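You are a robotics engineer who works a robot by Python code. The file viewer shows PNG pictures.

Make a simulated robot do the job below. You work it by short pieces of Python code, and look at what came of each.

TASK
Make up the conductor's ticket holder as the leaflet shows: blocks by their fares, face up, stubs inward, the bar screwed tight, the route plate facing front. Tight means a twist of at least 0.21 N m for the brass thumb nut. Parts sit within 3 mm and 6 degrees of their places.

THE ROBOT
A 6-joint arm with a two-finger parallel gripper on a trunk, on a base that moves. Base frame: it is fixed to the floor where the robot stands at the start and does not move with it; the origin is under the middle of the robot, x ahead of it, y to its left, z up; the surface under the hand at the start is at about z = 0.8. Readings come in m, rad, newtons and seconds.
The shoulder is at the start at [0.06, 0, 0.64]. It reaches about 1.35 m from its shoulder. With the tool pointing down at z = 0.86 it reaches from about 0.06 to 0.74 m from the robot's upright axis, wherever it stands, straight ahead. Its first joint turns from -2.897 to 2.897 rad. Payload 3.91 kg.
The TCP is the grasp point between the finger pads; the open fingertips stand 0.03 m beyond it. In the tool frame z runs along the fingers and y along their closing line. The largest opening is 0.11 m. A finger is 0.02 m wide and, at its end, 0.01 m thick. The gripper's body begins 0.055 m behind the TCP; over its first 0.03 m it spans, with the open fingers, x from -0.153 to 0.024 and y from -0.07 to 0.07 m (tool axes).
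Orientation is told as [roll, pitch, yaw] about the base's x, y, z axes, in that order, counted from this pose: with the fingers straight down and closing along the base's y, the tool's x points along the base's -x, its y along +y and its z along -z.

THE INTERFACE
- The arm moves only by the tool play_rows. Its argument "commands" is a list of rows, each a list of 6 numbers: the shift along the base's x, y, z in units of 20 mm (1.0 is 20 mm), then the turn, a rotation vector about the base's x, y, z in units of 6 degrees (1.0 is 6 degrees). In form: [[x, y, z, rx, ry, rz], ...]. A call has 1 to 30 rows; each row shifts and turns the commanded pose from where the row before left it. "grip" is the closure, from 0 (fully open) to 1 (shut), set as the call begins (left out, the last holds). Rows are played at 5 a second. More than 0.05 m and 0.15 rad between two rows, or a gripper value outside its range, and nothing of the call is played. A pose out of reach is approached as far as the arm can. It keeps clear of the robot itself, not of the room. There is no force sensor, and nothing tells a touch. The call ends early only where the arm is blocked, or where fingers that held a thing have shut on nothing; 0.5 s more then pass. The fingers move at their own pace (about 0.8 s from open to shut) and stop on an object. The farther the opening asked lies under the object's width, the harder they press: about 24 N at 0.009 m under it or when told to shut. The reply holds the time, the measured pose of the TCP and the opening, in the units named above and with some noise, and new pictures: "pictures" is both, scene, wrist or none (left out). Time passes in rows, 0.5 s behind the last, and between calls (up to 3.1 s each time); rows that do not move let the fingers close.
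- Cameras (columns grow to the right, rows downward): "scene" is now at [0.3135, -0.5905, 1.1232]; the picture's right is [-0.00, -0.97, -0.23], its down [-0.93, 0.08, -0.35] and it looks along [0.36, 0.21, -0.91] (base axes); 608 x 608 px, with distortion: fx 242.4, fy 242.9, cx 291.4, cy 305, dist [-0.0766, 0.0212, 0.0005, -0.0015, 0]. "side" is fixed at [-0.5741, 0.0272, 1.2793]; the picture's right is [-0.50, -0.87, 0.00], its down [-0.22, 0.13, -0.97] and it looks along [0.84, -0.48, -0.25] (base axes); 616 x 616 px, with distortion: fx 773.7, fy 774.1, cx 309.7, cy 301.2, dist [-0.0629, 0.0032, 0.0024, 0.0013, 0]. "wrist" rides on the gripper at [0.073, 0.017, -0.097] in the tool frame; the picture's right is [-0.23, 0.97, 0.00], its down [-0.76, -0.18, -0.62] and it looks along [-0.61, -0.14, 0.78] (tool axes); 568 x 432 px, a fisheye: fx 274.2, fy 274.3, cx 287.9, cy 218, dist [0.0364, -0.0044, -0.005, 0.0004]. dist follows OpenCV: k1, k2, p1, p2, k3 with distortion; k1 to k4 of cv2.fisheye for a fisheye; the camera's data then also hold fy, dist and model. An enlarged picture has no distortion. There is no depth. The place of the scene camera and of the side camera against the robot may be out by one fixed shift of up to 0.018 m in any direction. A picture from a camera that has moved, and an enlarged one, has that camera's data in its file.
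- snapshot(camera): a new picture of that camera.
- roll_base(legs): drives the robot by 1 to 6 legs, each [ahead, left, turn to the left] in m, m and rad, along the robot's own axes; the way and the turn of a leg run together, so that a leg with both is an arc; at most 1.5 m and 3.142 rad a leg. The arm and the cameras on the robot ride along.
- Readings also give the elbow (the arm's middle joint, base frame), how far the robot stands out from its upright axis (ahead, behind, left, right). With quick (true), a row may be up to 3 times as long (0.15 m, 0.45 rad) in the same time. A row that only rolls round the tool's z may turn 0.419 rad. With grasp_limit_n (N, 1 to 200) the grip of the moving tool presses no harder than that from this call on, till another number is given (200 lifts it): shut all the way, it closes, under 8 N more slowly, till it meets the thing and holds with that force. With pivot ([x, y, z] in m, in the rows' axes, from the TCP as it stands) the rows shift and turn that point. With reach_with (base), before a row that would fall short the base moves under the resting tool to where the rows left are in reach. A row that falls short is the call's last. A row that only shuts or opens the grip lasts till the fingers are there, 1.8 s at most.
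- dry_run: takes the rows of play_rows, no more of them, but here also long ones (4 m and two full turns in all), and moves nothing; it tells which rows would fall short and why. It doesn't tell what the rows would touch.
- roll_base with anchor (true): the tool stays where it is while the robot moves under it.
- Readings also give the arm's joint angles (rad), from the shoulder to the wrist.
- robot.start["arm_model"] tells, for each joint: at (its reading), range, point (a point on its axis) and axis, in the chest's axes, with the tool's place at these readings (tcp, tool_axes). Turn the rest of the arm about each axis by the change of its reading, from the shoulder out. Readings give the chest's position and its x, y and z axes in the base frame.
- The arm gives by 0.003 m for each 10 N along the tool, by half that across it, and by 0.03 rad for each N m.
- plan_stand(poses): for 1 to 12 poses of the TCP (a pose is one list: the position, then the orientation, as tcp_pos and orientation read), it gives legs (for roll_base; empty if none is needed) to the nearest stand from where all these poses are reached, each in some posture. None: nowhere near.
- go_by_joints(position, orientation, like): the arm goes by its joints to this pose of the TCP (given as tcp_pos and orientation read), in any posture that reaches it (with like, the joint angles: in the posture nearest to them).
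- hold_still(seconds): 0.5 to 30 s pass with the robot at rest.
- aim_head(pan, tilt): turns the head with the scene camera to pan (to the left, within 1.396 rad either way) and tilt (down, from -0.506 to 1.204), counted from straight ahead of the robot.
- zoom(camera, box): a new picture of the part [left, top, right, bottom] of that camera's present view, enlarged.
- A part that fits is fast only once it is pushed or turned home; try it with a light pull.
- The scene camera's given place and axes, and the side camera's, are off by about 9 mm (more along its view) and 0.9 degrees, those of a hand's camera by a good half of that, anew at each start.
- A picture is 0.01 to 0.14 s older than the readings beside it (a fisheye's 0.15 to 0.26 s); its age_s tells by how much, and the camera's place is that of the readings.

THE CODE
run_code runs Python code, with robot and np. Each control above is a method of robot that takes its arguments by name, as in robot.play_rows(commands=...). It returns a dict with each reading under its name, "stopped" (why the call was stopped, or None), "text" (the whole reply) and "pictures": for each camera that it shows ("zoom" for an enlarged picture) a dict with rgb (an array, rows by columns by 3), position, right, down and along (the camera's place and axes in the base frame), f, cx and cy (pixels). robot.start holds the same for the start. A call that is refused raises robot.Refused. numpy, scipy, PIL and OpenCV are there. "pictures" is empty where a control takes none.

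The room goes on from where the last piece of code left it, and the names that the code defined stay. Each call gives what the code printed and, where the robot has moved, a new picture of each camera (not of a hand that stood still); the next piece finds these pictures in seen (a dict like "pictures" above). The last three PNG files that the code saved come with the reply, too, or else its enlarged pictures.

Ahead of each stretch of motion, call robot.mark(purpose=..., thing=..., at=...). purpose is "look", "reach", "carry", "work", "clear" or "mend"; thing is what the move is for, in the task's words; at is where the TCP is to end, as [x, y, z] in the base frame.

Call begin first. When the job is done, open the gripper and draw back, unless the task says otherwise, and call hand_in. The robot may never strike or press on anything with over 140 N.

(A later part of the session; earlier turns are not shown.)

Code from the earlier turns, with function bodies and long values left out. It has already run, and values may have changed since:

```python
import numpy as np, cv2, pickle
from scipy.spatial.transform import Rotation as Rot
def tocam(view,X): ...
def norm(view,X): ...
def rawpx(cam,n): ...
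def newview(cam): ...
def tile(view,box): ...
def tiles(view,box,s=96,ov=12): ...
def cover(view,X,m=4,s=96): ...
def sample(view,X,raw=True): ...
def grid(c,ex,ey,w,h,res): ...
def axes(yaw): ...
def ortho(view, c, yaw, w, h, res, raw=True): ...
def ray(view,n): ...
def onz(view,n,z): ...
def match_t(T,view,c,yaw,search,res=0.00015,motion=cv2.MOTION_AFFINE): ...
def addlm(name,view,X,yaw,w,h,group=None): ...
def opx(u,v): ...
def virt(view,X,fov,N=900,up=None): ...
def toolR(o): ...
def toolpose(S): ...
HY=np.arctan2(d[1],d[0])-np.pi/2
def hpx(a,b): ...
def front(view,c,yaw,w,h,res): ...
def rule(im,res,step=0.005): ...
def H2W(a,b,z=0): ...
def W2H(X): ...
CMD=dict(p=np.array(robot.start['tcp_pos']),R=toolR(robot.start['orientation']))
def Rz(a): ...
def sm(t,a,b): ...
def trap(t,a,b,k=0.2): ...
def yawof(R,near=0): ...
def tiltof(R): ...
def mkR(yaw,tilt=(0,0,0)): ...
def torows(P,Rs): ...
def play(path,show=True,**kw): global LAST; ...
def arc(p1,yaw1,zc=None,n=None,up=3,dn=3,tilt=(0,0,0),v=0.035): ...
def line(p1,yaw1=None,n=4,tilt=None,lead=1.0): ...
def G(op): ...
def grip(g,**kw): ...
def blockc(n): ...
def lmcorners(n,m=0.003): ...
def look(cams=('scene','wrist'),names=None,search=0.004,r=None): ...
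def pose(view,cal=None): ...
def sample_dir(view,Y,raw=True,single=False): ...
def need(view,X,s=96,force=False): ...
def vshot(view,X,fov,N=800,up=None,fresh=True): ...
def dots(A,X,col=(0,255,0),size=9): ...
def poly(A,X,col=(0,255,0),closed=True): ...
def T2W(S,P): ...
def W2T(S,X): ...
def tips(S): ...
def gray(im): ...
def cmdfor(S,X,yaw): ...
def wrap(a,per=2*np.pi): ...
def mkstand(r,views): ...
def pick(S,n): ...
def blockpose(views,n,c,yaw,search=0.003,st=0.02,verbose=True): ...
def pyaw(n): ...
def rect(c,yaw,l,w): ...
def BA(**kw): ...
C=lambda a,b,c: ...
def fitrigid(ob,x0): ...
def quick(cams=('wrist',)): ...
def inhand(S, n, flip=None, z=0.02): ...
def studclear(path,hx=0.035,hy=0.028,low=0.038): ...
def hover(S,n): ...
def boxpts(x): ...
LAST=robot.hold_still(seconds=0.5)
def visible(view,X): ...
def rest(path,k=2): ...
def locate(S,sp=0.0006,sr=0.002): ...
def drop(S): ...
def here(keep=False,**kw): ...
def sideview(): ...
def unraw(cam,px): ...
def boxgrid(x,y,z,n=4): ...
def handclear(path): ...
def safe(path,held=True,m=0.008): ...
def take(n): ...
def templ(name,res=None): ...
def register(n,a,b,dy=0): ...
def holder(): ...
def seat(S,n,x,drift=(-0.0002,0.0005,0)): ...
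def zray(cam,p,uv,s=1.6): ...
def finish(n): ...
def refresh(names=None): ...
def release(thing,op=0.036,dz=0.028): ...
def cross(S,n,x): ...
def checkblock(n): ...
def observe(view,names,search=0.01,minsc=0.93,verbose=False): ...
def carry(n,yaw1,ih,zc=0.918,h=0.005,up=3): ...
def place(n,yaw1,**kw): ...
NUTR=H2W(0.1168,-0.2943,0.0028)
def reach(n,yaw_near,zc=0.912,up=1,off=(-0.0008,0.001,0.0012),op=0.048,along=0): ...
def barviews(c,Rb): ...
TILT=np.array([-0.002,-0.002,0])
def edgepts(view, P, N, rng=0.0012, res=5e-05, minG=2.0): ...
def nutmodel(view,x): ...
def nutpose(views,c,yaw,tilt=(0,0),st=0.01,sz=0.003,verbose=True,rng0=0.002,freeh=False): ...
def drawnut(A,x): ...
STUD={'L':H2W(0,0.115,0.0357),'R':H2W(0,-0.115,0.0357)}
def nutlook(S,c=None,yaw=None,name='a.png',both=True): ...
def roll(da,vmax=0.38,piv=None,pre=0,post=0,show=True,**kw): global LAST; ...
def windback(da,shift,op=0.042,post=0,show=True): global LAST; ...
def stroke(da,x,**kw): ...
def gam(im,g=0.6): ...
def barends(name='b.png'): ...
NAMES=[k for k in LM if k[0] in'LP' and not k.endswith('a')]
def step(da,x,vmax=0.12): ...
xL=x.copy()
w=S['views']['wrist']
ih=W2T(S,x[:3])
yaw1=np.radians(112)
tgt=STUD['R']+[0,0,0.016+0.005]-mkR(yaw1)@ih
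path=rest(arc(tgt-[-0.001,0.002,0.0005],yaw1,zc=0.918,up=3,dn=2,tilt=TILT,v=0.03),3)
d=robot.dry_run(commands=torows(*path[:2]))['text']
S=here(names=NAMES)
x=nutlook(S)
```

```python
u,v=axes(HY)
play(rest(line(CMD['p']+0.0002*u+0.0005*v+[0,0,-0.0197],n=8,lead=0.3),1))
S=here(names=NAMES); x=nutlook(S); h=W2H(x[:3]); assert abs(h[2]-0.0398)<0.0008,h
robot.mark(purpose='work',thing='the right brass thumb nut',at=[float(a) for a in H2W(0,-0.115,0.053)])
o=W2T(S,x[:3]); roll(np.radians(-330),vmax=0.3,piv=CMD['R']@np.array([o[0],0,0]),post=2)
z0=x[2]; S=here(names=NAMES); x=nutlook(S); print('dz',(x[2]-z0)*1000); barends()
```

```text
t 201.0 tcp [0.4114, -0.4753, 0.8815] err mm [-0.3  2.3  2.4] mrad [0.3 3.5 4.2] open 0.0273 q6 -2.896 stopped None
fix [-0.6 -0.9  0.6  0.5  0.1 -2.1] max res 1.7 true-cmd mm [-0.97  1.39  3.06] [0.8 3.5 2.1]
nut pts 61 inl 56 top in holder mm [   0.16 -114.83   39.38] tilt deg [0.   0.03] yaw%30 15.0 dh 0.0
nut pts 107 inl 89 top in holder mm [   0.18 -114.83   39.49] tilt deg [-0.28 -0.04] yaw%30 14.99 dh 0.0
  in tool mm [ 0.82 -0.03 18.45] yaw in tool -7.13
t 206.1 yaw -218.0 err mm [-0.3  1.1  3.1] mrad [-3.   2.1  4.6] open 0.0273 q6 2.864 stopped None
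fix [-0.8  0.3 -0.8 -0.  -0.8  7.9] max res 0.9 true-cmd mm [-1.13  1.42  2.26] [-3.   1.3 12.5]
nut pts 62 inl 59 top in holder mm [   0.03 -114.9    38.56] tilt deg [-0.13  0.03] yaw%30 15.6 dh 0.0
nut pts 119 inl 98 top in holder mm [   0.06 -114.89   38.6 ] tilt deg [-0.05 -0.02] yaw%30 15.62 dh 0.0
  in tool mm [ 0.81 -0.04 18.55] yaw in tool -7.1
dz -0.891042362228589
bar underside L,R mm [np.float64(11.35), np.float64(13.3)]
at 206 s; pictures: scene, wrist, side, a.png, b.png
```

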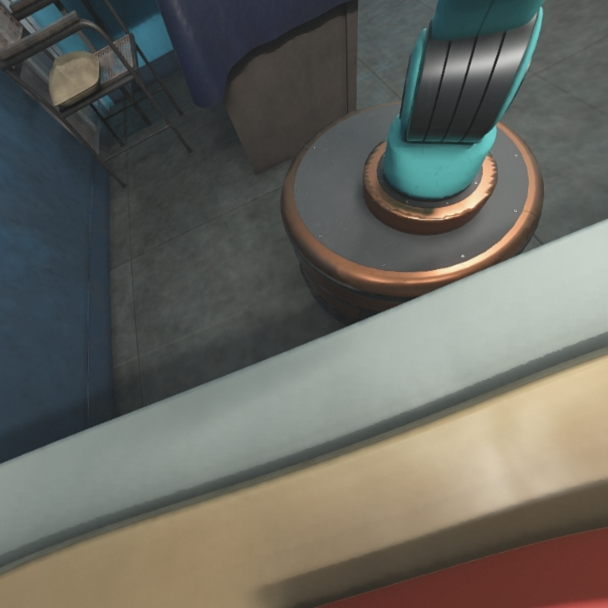

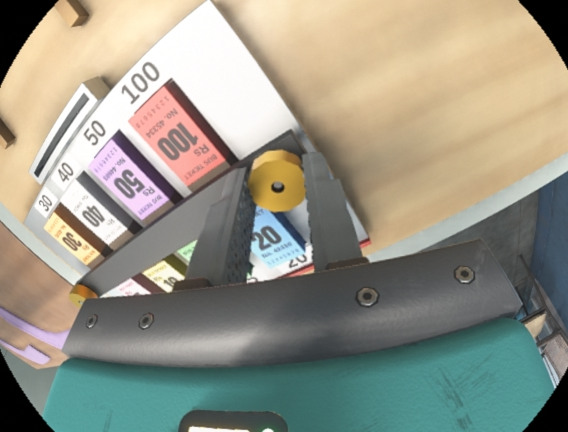

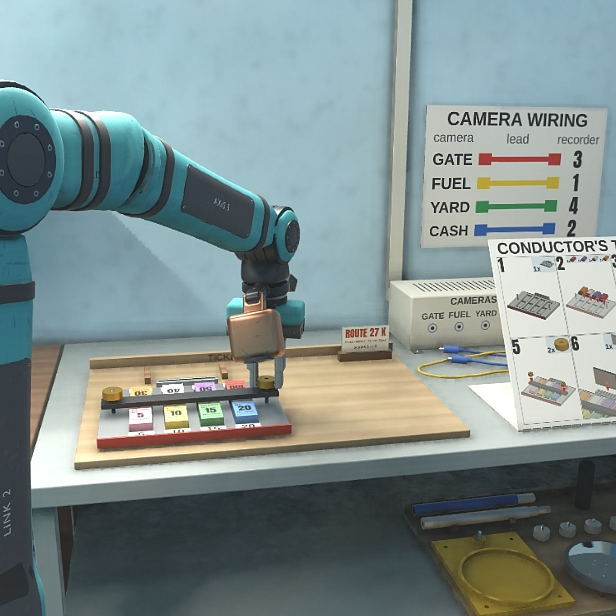

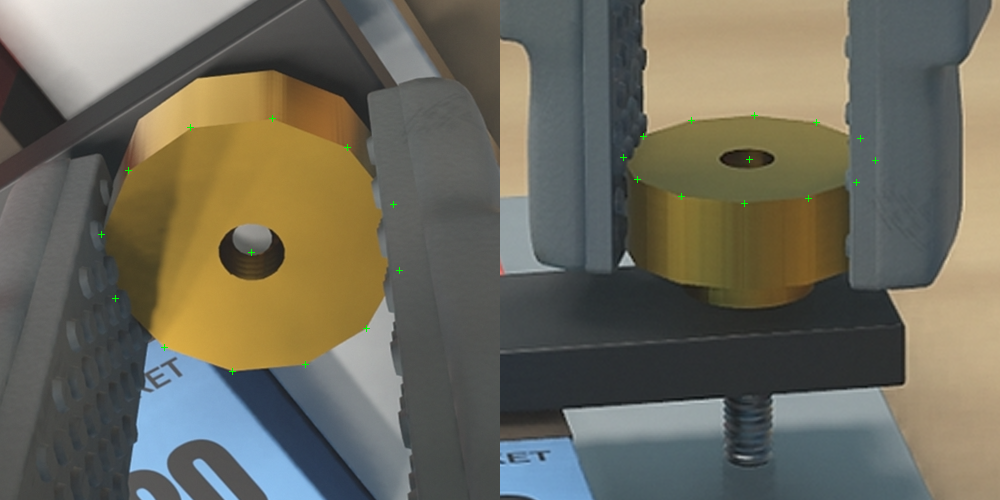

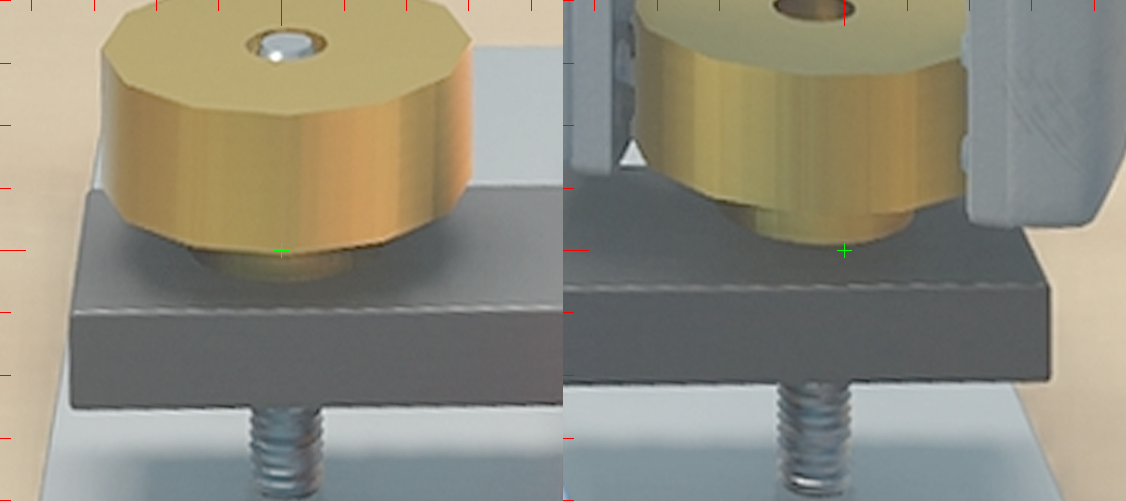

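```python
d=x[:3]-toolpose(S)[1]; d[2]=0
for i in range(3):
    windback(np.radians(330),d if i==0 else np.array([0,0,-0.0006]))
    z0=x[2]; S,x=stroke(-330,x,vmax=0.38 if i<2 else 0.3); barends(); assert z0-x[2]>0.0007
```

```text
t 210.7 back to 112.0 err mm [0.1 0.8 1.4] open 0.042 q6 -2.897
t 215.7 yaw -218.0 err mm [ 1.   1.9 -0.5] mrad [-0.6  0.3  3.6] open 0.0288 q6 2.864 stopped None
fix [-2.5 -0.2 -0.5 -1.3  0.7  7.2] max res 1.4 true-cmd mm [-1.43  1.71 -1.  ] [-1.9  1.  10.8]
nut pts 66 inl 60 top in holder mm [   0.05 -114.92   37.66] tilt deg [-0.12 -0.18] yaw%30 15.85 dh 0.0
nut pts 127 inl 94 top in holder mm [   0.1  -114.9    37.73] tilt deg [-0.23 -0.1 ] yaw%30 15.8 dh 0.0
  in tool mm [ 0.4   0.   16.16] yaw in tool -6.82
  dz mm -0.87 slip deg 0.2
bar underside L,R mm [np.float64(11.36), np.float64(13.34)]
t 220.3 back to 112.0 err mm [1.  1.5 0.5] open 0.0417 q6 -2.902
t 225.5 yaw -218.0 err mm [ 0.4 -0.   0.1] mrad [2.  2.  5.6] open 0.0287 q6 2.862 stopped None
fix [-1.4  1.4 -0.7 -0.9 -0.4  0.2] max res 2.0 true-cmd mm [-1.    1.34 -0.54] [1.1 1.7 5.9]
nut pts 66 inl 64 top in holder mm [   0.09 -114.9    36.7 ] tilt deg [0.08 0.05] yaw%30 15.2 dh 0.0
nut pts 130 inl 106 top in holder mm [   0.05 -114.82   36.62] tilt deg [-0.01  0.07] yaw%30 15.25 dh 0.0
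  in tool mm [-0.19 -0.04 17.13] yaw in tool -7.09
  dz mm -1.11 slip deg -0.5
bar underside L,R mm [np.float64(11.34), np.float64(13.08)]
t 230.7 back to 112.0 err mm [-1.1  0.5  1.2] open 0.0419 q6 -2.897
t 236.3 yaw -218.0 err mm [-1.1  1.7  0.5] mrad [0.6 1.8 7.6] open 0.0275 q6 2.861 stopped None
fix [-0.1 -0.2 -0.5  0.6 -0.3  5.5] max res 1.5 true-cmd mm [-1.19  1.48  0.06] [ 1.2  1.5 13.2]
nut pts 62 inl 60 top in holder mm [   0.09 -114.91   35.84] tilt deg [0.03 0.12] yaw%30 15.86 dh 0.0
nut pts 115 inl 96 top in holder mm [   0.03 -114.83   35.73] tilt deg [-0.05 -0.02] yaw%30 15.69 dh 0.0
  in tool mm [ 0.02 -0.04 18.02] yaw in tool -7.06
  dz mm -0.89 slip deg 0.4
bar underside L,R mm [np.float64(11.43), np.float64(11.82)]
at 236 s; pictures: scene, wrist, side, a.png, b.png
```

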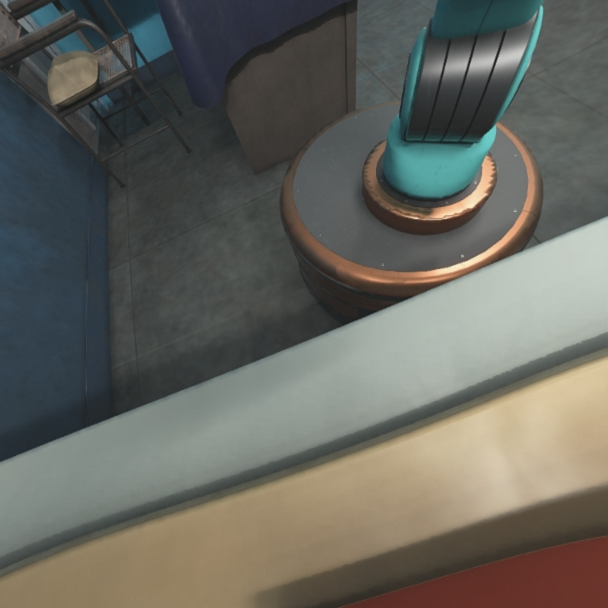

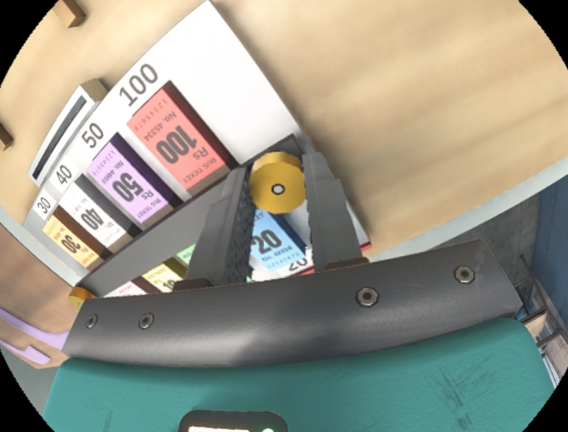

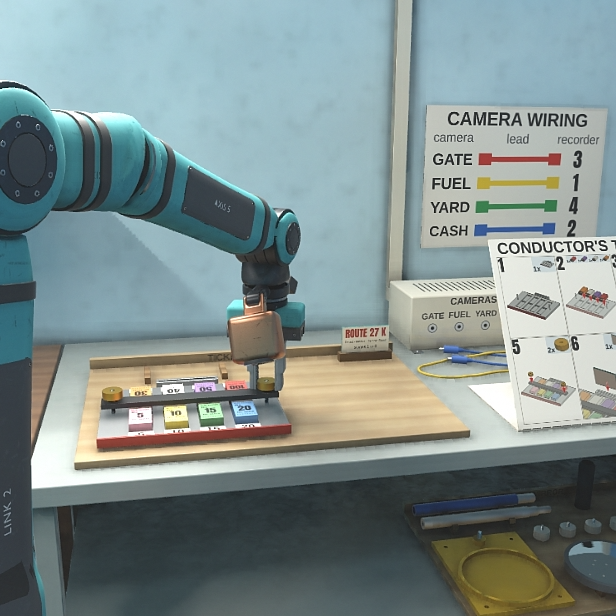

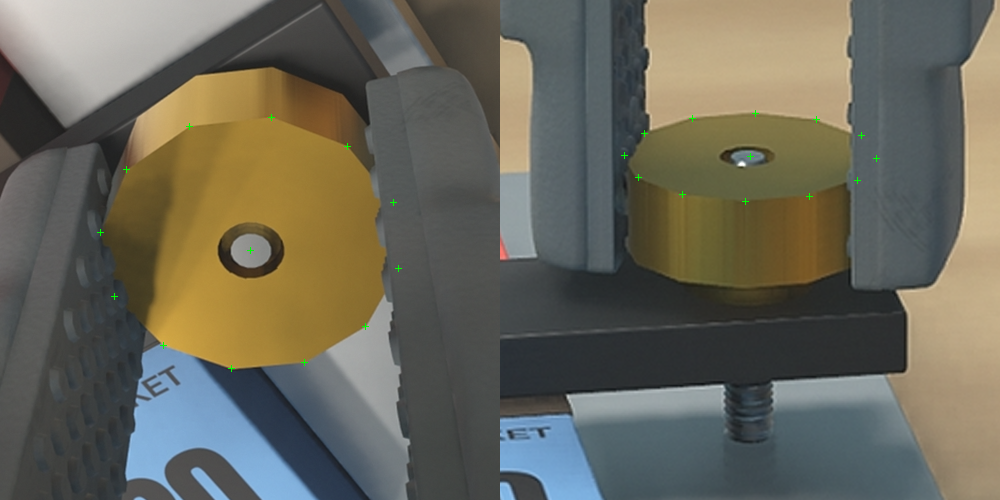

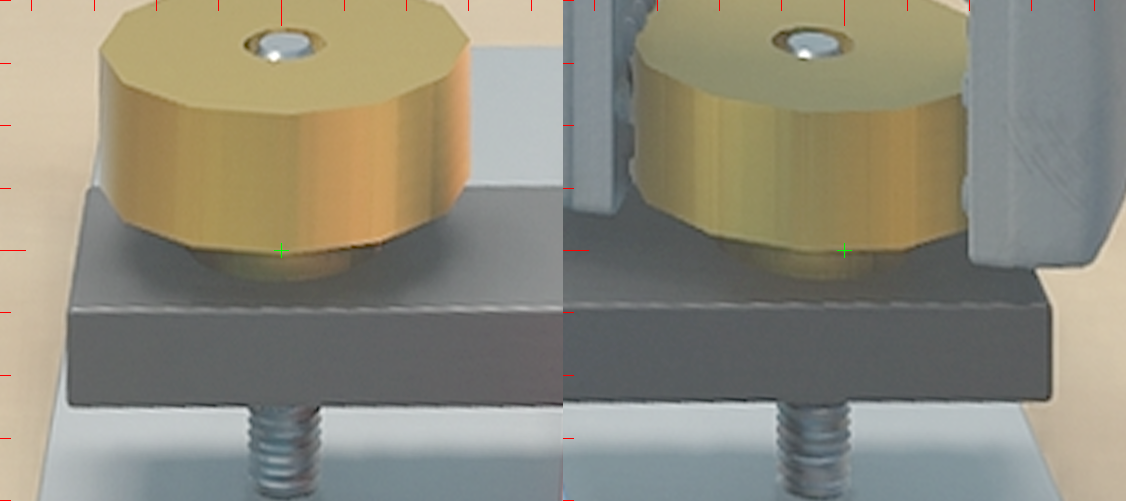

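```python
windback(np.radians(105.7)-CMD['yaw'],np.array([0,0,-0.0006]))
def step(da,x,vmax=0.12,post=3):
    roll(np.radians(da),vmax=vmax,post=post)
    S=here(names=NAMES); w=S['views']['wrist']; vshot(w,x[:3],0.05,100)
    best=None
    for g in(0,10,20):
        import io,contextlib
        f=io.StringIO()
        with contextlib.redirect_stdout(f): xx=nutpose([w],x[:3],x[5]+np.radians(da+g),sz=0.0003,st=0.002)
        k=int(f.getvalue().split('inl')[1].split()[0])
        if best is None or k>best[0]: best=(k,xx)
    x2=nutlook(S,c=x[:3],yaw=best[1][5]); print('  dz mm',round((x2[2]-x[2])*1000,2),'slip deg',((np.degrees(x2[5]-x[5])-da+5)%30-5).round(1)); barends()
    return S,x2
grip(1.0)
S,x=step(-85,x,0.15)
```

```text
t 240.8 back to 105.7 err mm [-0.6  0.4  0.6] open 0.0423 q6 -2.793
t 242.0 tcp [0.4118, -0.4779, 0.8784] err mm [-0.3  0.5  1.1] mrad [-0.8 -2.9  4.2] open 0.0282 q6 -2.787 stopped None
t 245.1 yaw 20.7 err mm [0.5 1.3 0.6] mrad [0.9 4.8 7.7] open 0.027 q6 -1.304 stopped None
fix [-1.5  0.2 -0.8  1.  -1.7  0.8] max res 1.3 true-cmd mm [-0.94  1.53 -0.16] [1.9 3.1 8.5]
nut pts 59 inl 57 top in holder mm [  -0.   -114.82   35.57] tilt deg [0.09 0.01] yaw%30 27.88 dh -0.0
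nut pts 98 inl 84 top in holder mm [   0.   -114.78   35.57] tilt deg [-0.18  0.16] yaw%30 27.66 dh -0.0
  in tool mm [ 0.17  0.08 17.36] yaw in tool 6.47
  dz mm -0.15 slip deg 7.0
bar underside L,R mm [np.float64(11.46), np.float64(11.68)]
at 245 s; pictures: scene, wrist, side, a.png, b.png
```

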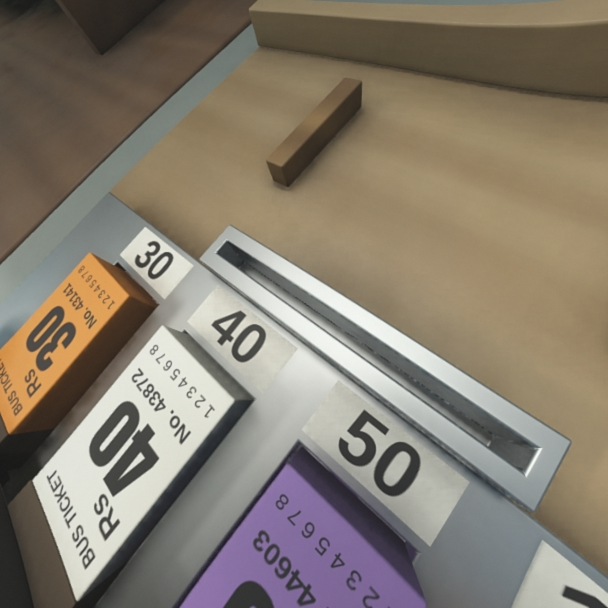

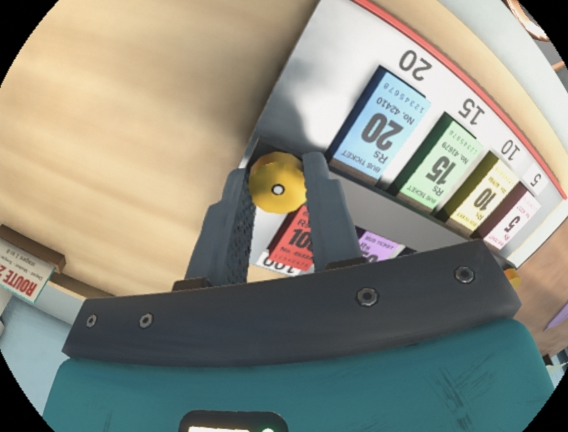

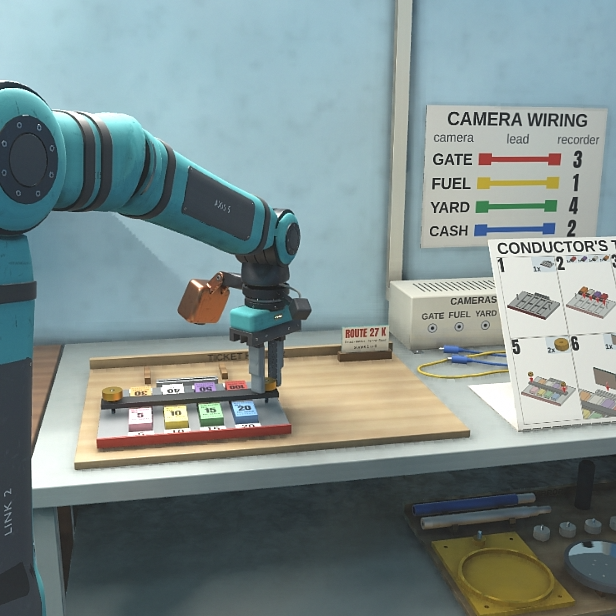

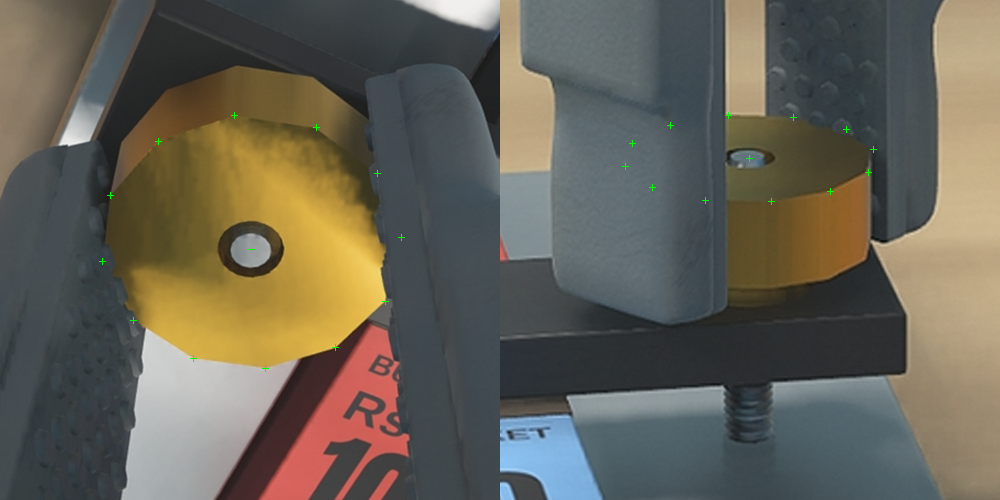

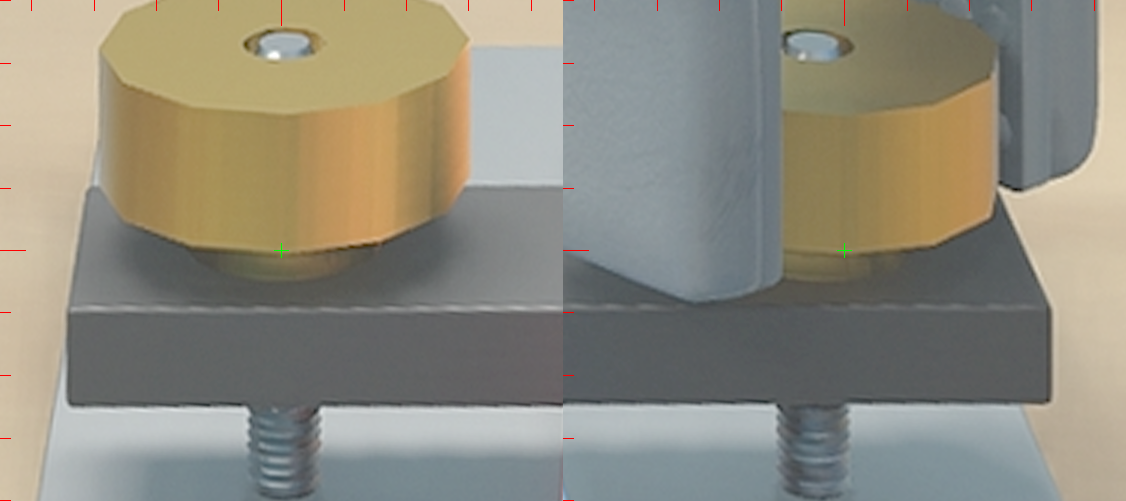

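```python
S,x=step(-24,x,0.1)
```

```text
t 246.8 yaw -3.3 err mm [0.5 1.3 0.6] mrad [0.  3.1 9.6] open 0.027 q6 -0.888 stopped None
fix [-1.6  0.2 -0.3 -1.  -0.5  0.8] max res 0.8 true-cmd mm [-1.03  1.44  0.31] [-0.9  2.6 10.4]
nut pts 63 inl 56 top in holder mm [  -0.03 -114.93   35.96] tilt deg [-0.21  0.07] yaw%30 4.18 dh 0.0
nut pts 117 inl 86 top in holder mm [   0.29 -114.9    35.43] tilt deg [-0.32  0.03] yaw%30 3.94 dh 0.0
  in tool mm [-0.14 -0.05 17.97] yaw in tool 6.64
  dz mm -0.14 slip deg 0.3
bar underside L,R mm [np.float64(11.49), np.float64(11.65)]
at 247 s; pictures: scene, wrist, side, a.png, b.png
```

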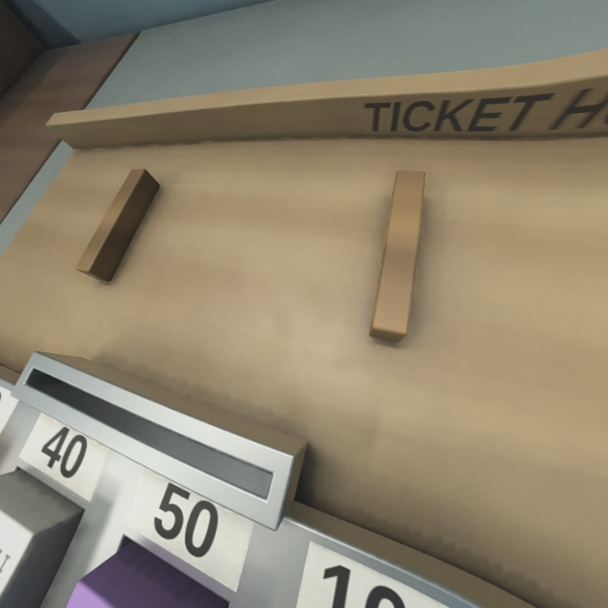

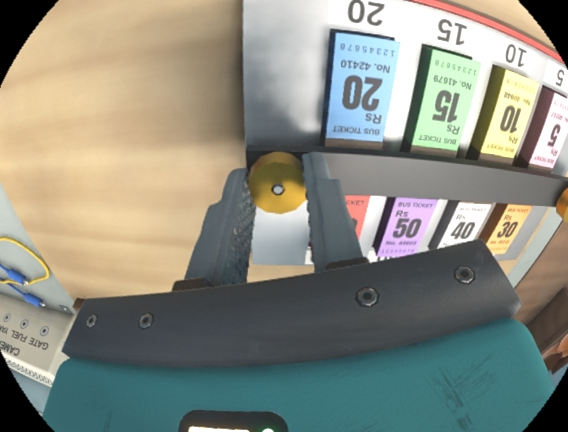

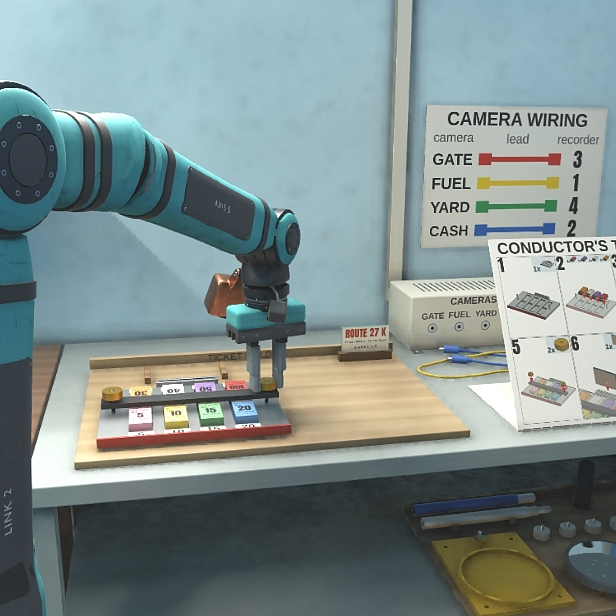

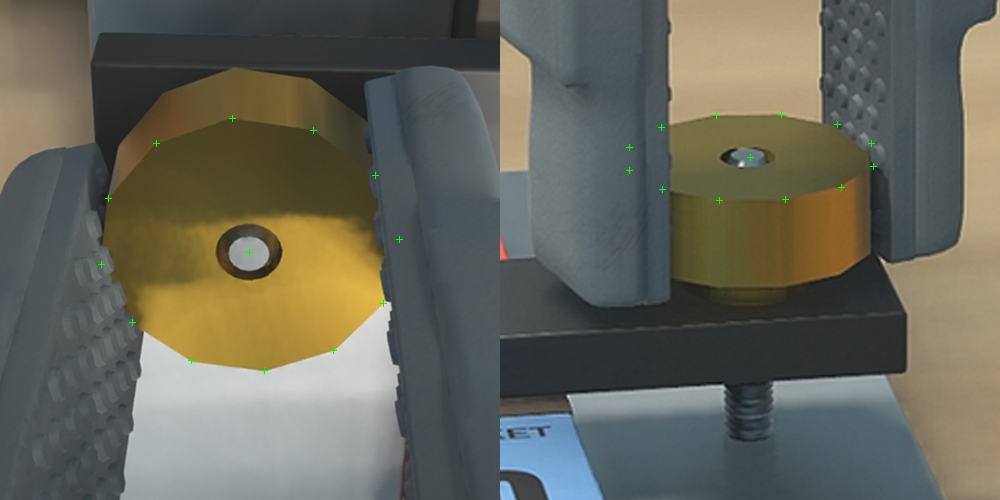

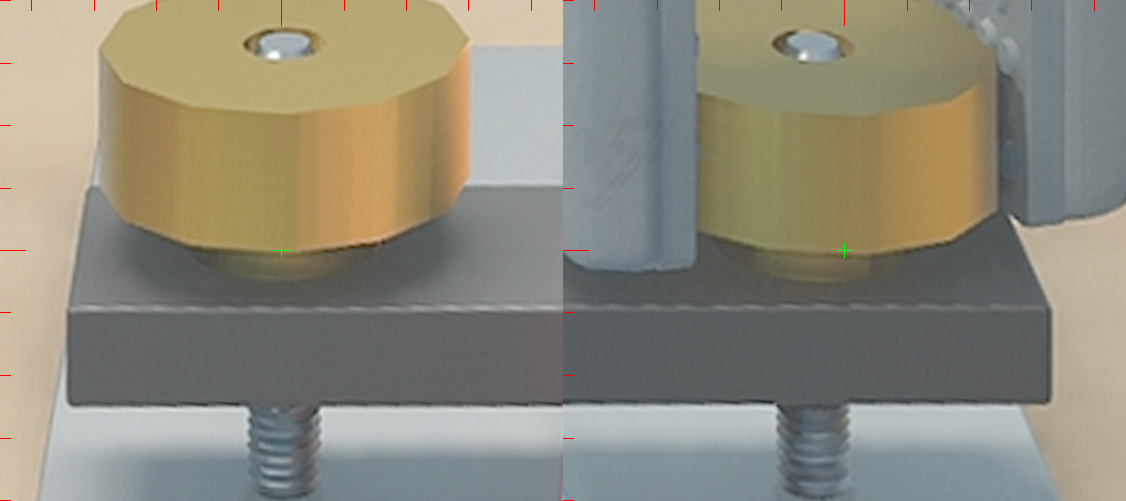

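```python
def defl(S): return Rot.from_matrix(toolpose(S)[0]@S['cmd']['R'].T).as_rotvec()[2]*1000
def tighten(x,nmax,da=-24):
    for i in range(nmax):
        y0=x[5]; S,x=step(da,x,0.1); slip=(np.degrees(x[5]-y0)-da+5)%30-5
        if abs(slip)>3 or defl(S)>19: break
    return S,x
S,x=tighten(x,3)
```

```text
t 248.5 yaw -27.3 err mm [0.5 1.2 0.5] mrad [ 2.   2.  12.5] open 0.027 q6 -0.475 stopped None
fix [-1.4  0.2 -0.6 -0.1 -0.5  1.6] max res 1.8 true-cmd mm [-0.9   1.38 -0.1 ] [ 1.9  1.5 14.1]
nut pts 60 inl 56 top in holder mm [   0.02 -114.78   35.64] tilt deg [0.13 0.22] yaw%30 11.03 dh -0.0
nut pts 128 inl 101 top in holder mm [   0.12 -114.76   35.43] tilt deg [-0.03  0.02] yaw%30 10.85 dh 0.0
  in tool mm [ 0.19  0.07 17.56] yaw in tool 7.35
  dz mm 0.0 slip deg 0.9
bar underside L,R mm [np.float64(11.5), np.float64(11.62)]
t 250.2 yaw -51.3 err mm [0.4 1.1 0.5] mrad [ 0.6  2.2 13.4] open 0.027 q6 -0.058 stopped None
fix [-1.4  0.3 -0.6  2.1  0.8  4. ] max res 1.1 true-cmd mm [-0.99  1.38 -0.07] [ 2.7  3.  17.3]
nut pts 57 inl 53 top in holder mm [   0.08 -114.78   35.59] tilt deg [0.17 0.25] yaw%30 18.27 dh -0.0
nut pts 111 inl 84 top in holder mm [   0.16 -114.82   35.35] tilt deg [-0.3   0.15] yaw%30 17.99 dh 0.0
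  in tool mm [ 0.04  0.03 17.68] yaw in tool 8.3
  dz mm -0.08 slip deg 1.1
bar underside L,R mm [np.float64(11.51), np.float64(11.61)]
t 251.9 yaw -75.3 err mm [0.3 1.3 0.4] mrad [ 0.1  1.5 15.2] open 0.0274 q6 0.363 stopped None
fix [-1.4  0.2 -0.7  0.3  2.8  2.8] max res 3.5 true-cmd mm [-1.05  1.52 -0.32] [ 0.4  4.3 18.1]
nut pts 57 inl 53 top in holder mm [   0.09 -114.83   35.38] tilt deg [0.21 0.12] yaw%30 25.12 dh -0.0
nut pts 97 inl 77 top in holder mm [   0.1  -114.82   35.29] tilt deg [-0.24  0.17] yaw%30 24.99 dh 0.0
  in tool mm [-0.03  0.01 17.48] yaw in tool 9.26
  dz mm -0.06 slip deg 1.0
bar underside L,R mm [np.float64(11.51), np.float64(11.58)]
at 252 s; pictures: scene, wrist, side, a.png, b.png
```

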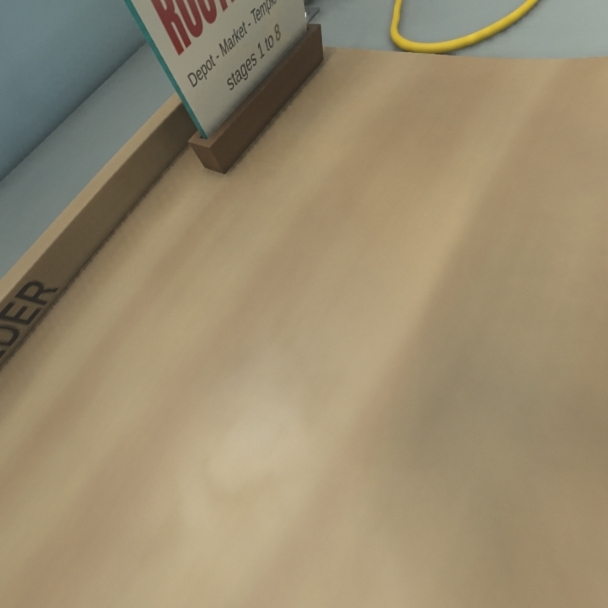

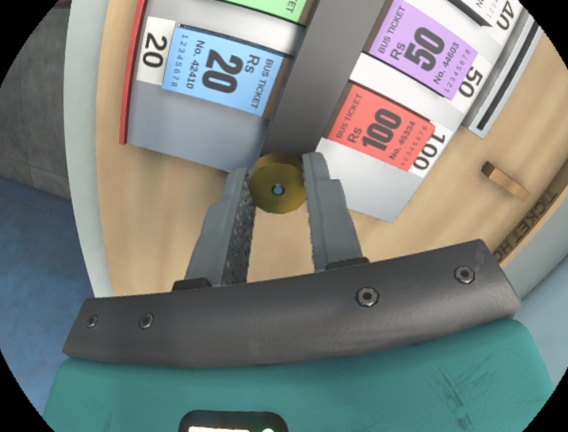

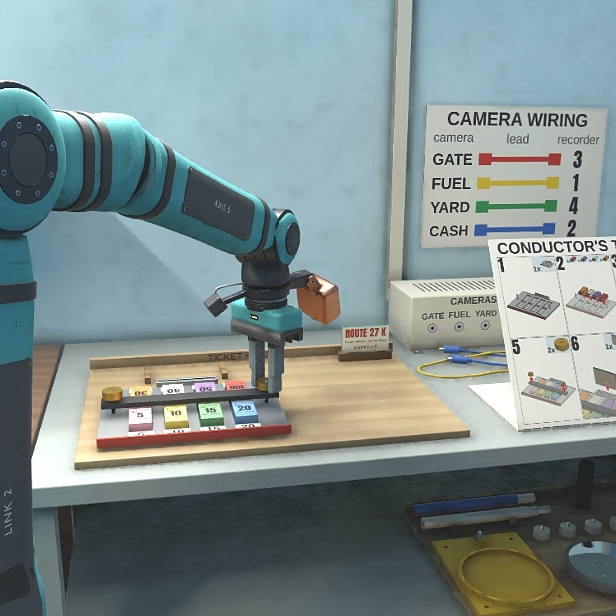

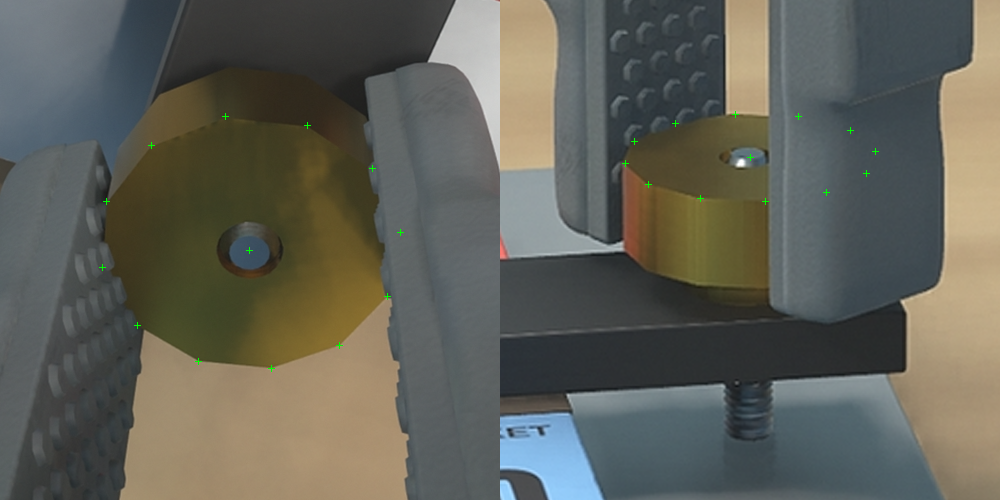

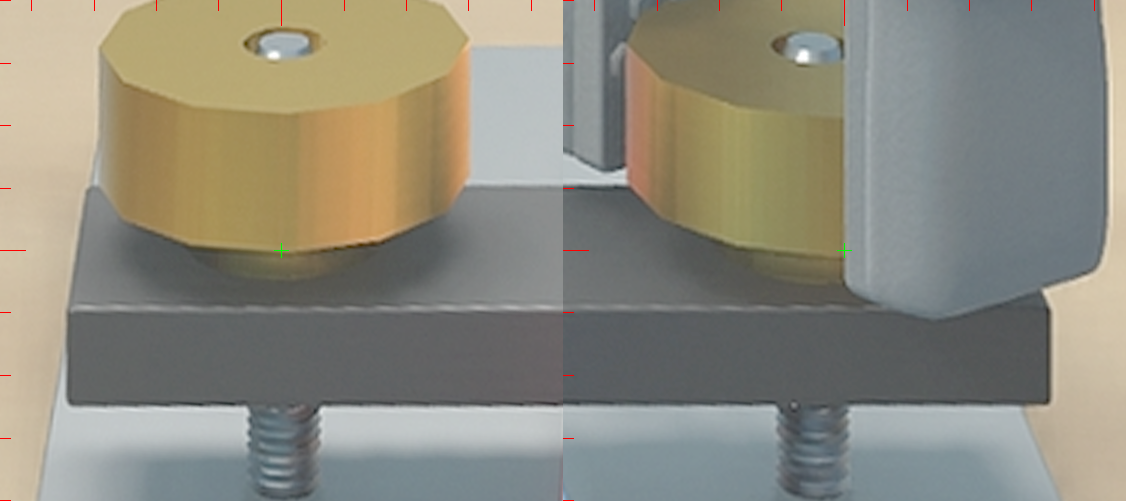

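```python
S,x=step(-34,x,0.1)
```

```text
t 254.0 yaw -109.3 err mm [0.3 1.7 0.9] mrad [ 4.2 -0.9  6.6] open 0.0284 q6 0.958 stopped None
fix [-1.5  0.4 -0.6 -3.3 -1.   4.1] max res 3.5 true-cmd mm [-1.13  2.11  0.35] [ 0.8 -1.9 10.7]
nut pts 67 inl 62 top in holder mm [  -0.1  -114.8    35.34] tilt deg [-0.15  0.05] yaw%30 22.97 dh 0.0
nut pts 88 inl 69 top in holder mm [  -0.07 -114.66   35.53] tilt deg [-0.25  0.04] yaw%30 22.88 dh -0.0
  in tool mm [-0.43  0.02 17.91] yaw in tool 11.56
  dz mm 0.25 slip deg 1.9
bar underside L,R mm [np.float64(11.51), np.float64(11.58)]
at 254 s; pictures: scene, wrist, side, a.png, b.png
```

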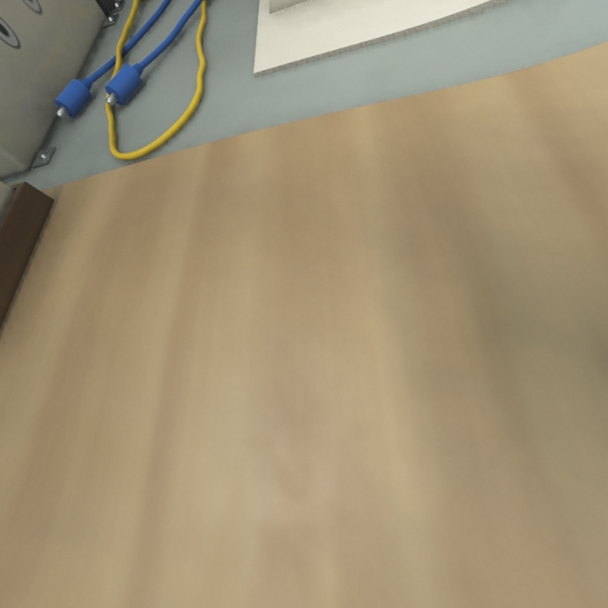

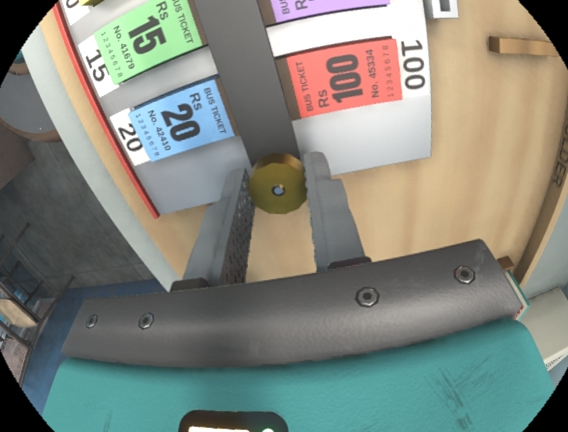

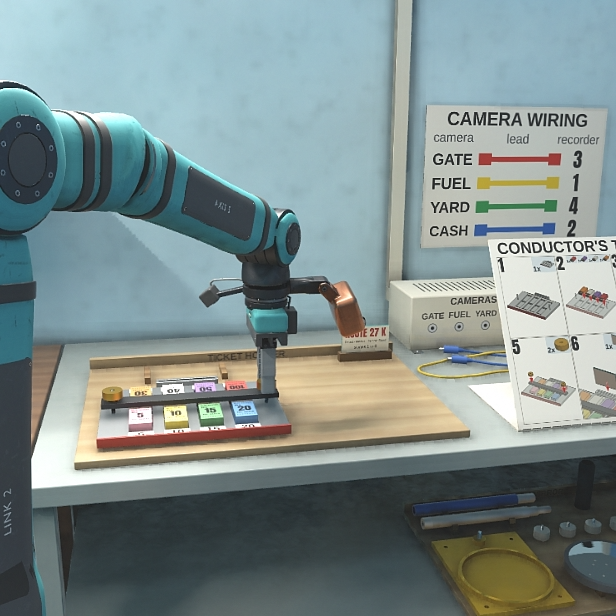

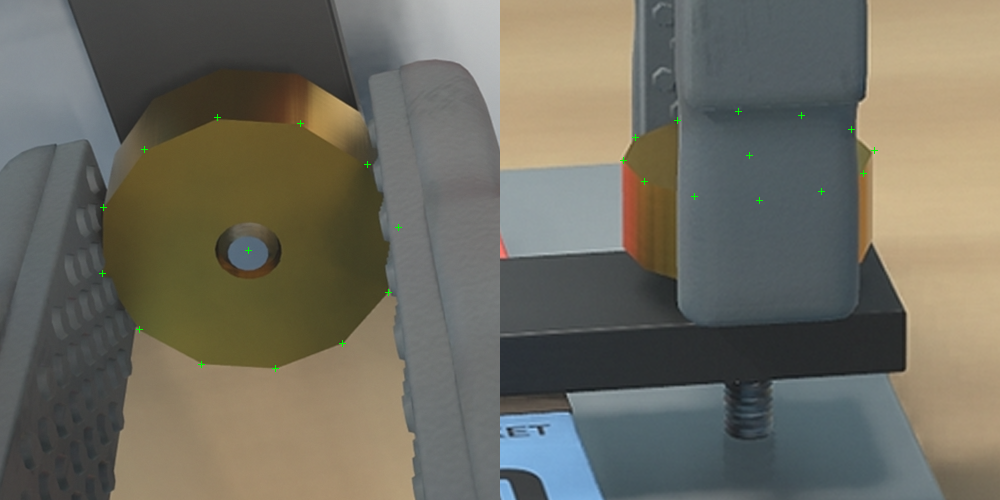

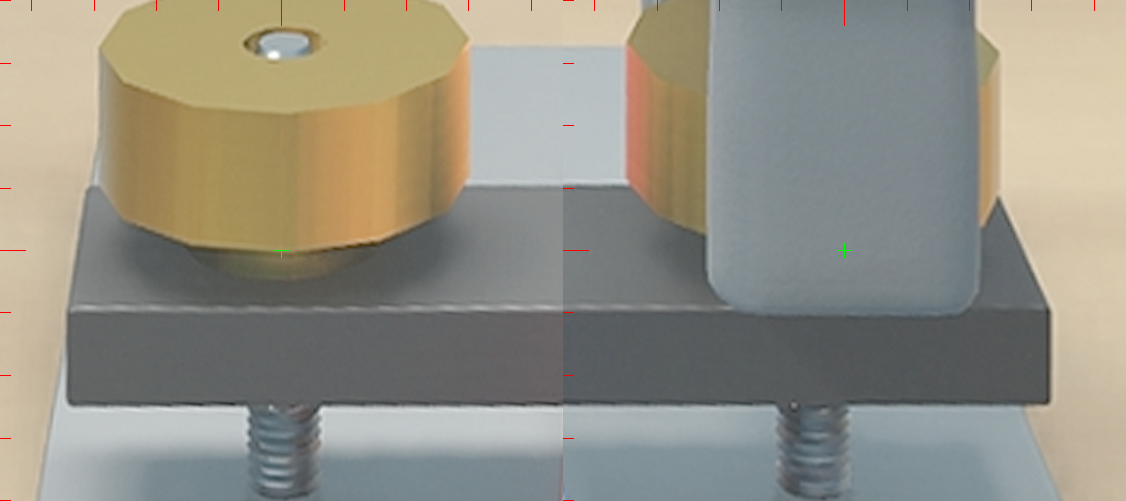

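```python
xR=x.copy()
release('the right brass thumb nut',op=0.042,dz=0.026)
barends()
sd=sideview()
def nuth(sd,x):
    need(sd,[x[:3]+[0,0.03,0.02],x[:3]-[0,0.03,0.03]],force=True)
    out=[]
    for it in range(1):
        Pm,Nm,low=nutmodel(sd,np.r_[x[:3],0,0,x[5]]); Pm=Pm[24:]; low=low[24:]; P=x[:3]+Pm@Rz(x[5]).T; N=Nm[24:]@Rz(x[5]).T
        dv=(x[:3]-pose(sd)[1]); dv[2]=0; dv/=np.linalg.norm(dv); sel=np.abs(N@dv)>0.6
        off,ok=edgepts(sd,P,np.tile([0,0,1.],(len(P),1)),0.0012)
        out=[round(W2H(x[:3])[2]*1000+np.median(off[ok&sel&(low==k)])*1000,2) for k in(0,1)]
    return out
xL[:3]=H2W(0.0001,0.1152,0.0355); xR[:3]=H2W(0.0001,-0.1148,0.0353)
print(nuth(sd,xL),nuth(sd,xR))
```

```text
t 255.9 tcp [0.4121, -0.478, 0.9055] err mm [0.  0.4 2.2] mrad [-2.4  4.6  9.6] open 0.0422 q6 0.963 stopped None
bar underside L,R mm [np.float64(11.5), np.float64(11.57)]
[np.float64(35.68), np.float64(35.66)] [np.float64(35.4), np.float64(35.33)]
at 256 s; pictures: scene, wrist, side, b.png
```

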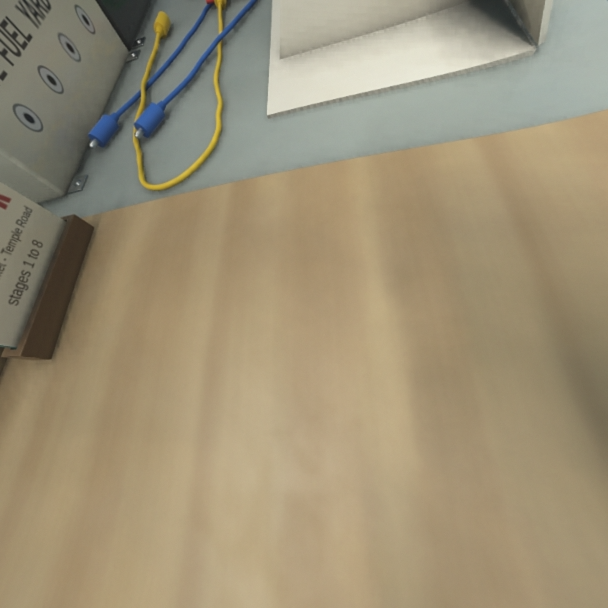

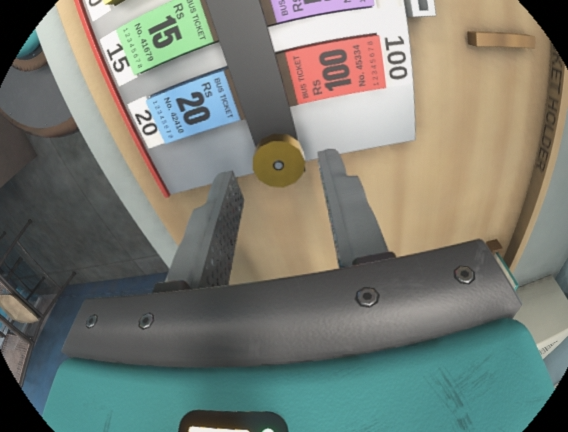

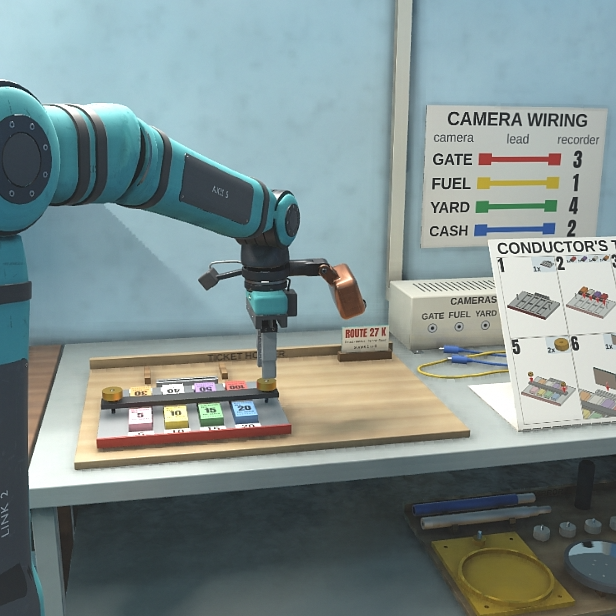

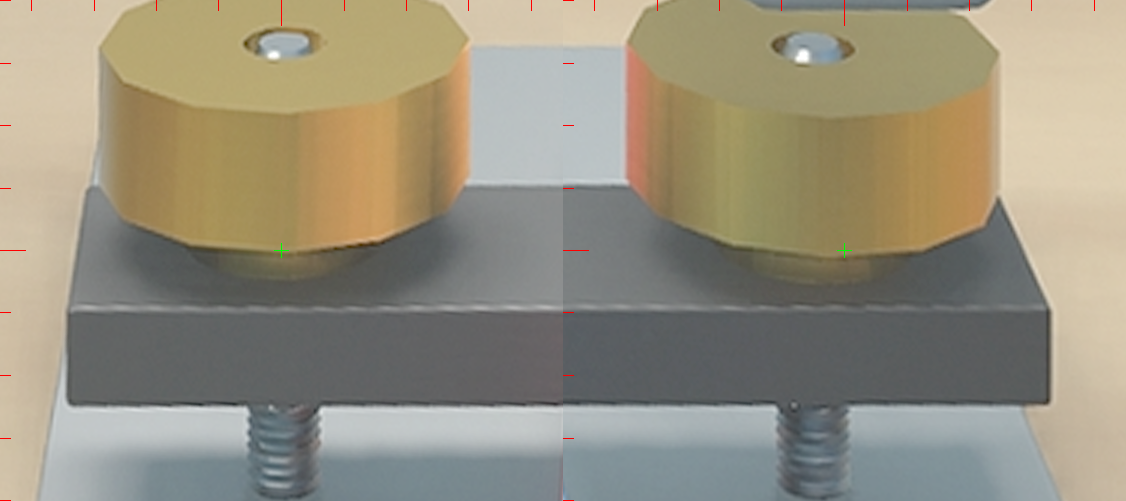

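```python
tgt=H2W(0.0001,0.1152,0.0357+0.0175)
path=arc(tgt-[-0.0007,0.0022,0.0008],np.radians(54.3),zc=0.906,up=0,dn=3,tilt=TILT); path=rest(path,2)
d=robot.dry_run(commands=torows(*path[:2]))['text']; print(d,len(path[0]),handclear(path)); assert d.startswith('every')
print(np.round([W2H(p)*1000 for p in path[0][-10:]],1))
robot.mark(purpose='reach',thing='the left brass thumb nut',at=[float(a) for a in tgt])
ok=all(np.linalg.norm((p-path[0][-1])[:2])<0.0025 for p in path[0] if W2H(p)[2]<0.0357+0.03+0.006)
if not ok:
    P_=path[0]; n=len(P_)-2; t=np.arange(1,len(P_)+1); P_[:,:2]=(CMD['p']+(P_[-1]-CMD['p'])*sm(t,0,n-7)[:,None])[:,:2]
play(path); S=here(names=NAMES); x=nutlook(S,c=H2W(0.0001,0.1152,0.0357),yaw=xL[5])
```

```text
every row is in reach 29 {'leaflet': 0.174, 'box': 0.241, 'wall': 0.209, 'plate': 0.115}
[[  1.5  96.3  81.8]
 [  1.4 103.5  80.2]
 [  1.4 108.8  76. ]
 [  1.4 112.2  70.2]
 [  1.4 113.3  64. ]
 [  1.4 113.3  58.2]
 [  1.4 113.3  54. ]
 [  1.4 113.3  52.4]
 [  1.4 113.3  52.4]
 [  1.4 113.3  52.4]]
t 261.7 tcp [0.4817, -0.2592, 0.8782] err mm [-0.9  1.1  1.6] mrad [-3.1 -1.7  6.3] open 0.0422 q6 -1.504 stopped None
fix [-0.6  0.3 -0.4  3.2  0.3  1.7] max res 0.5 true-cmd mm [-1.45  1.41  1.22] [ 0.1 -1.4  7.9]
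nut pts 61 inl 60 top in holder mm [  0.22 115.    35.95] tilt deg [0.56 0.19] yaw%30 0.88 dh 0.0
nut pts 90 inl 83 top in holder mm [  0.31 115.23  35.62] tilt deg [0.39 0.08] yaw%30 0.53 dh 0.0
  in tool mm [-1.16 -0.28 18.  ] yaw in tool 5.78
at 262 s; pictures: scene, wrist, side, a.png
```

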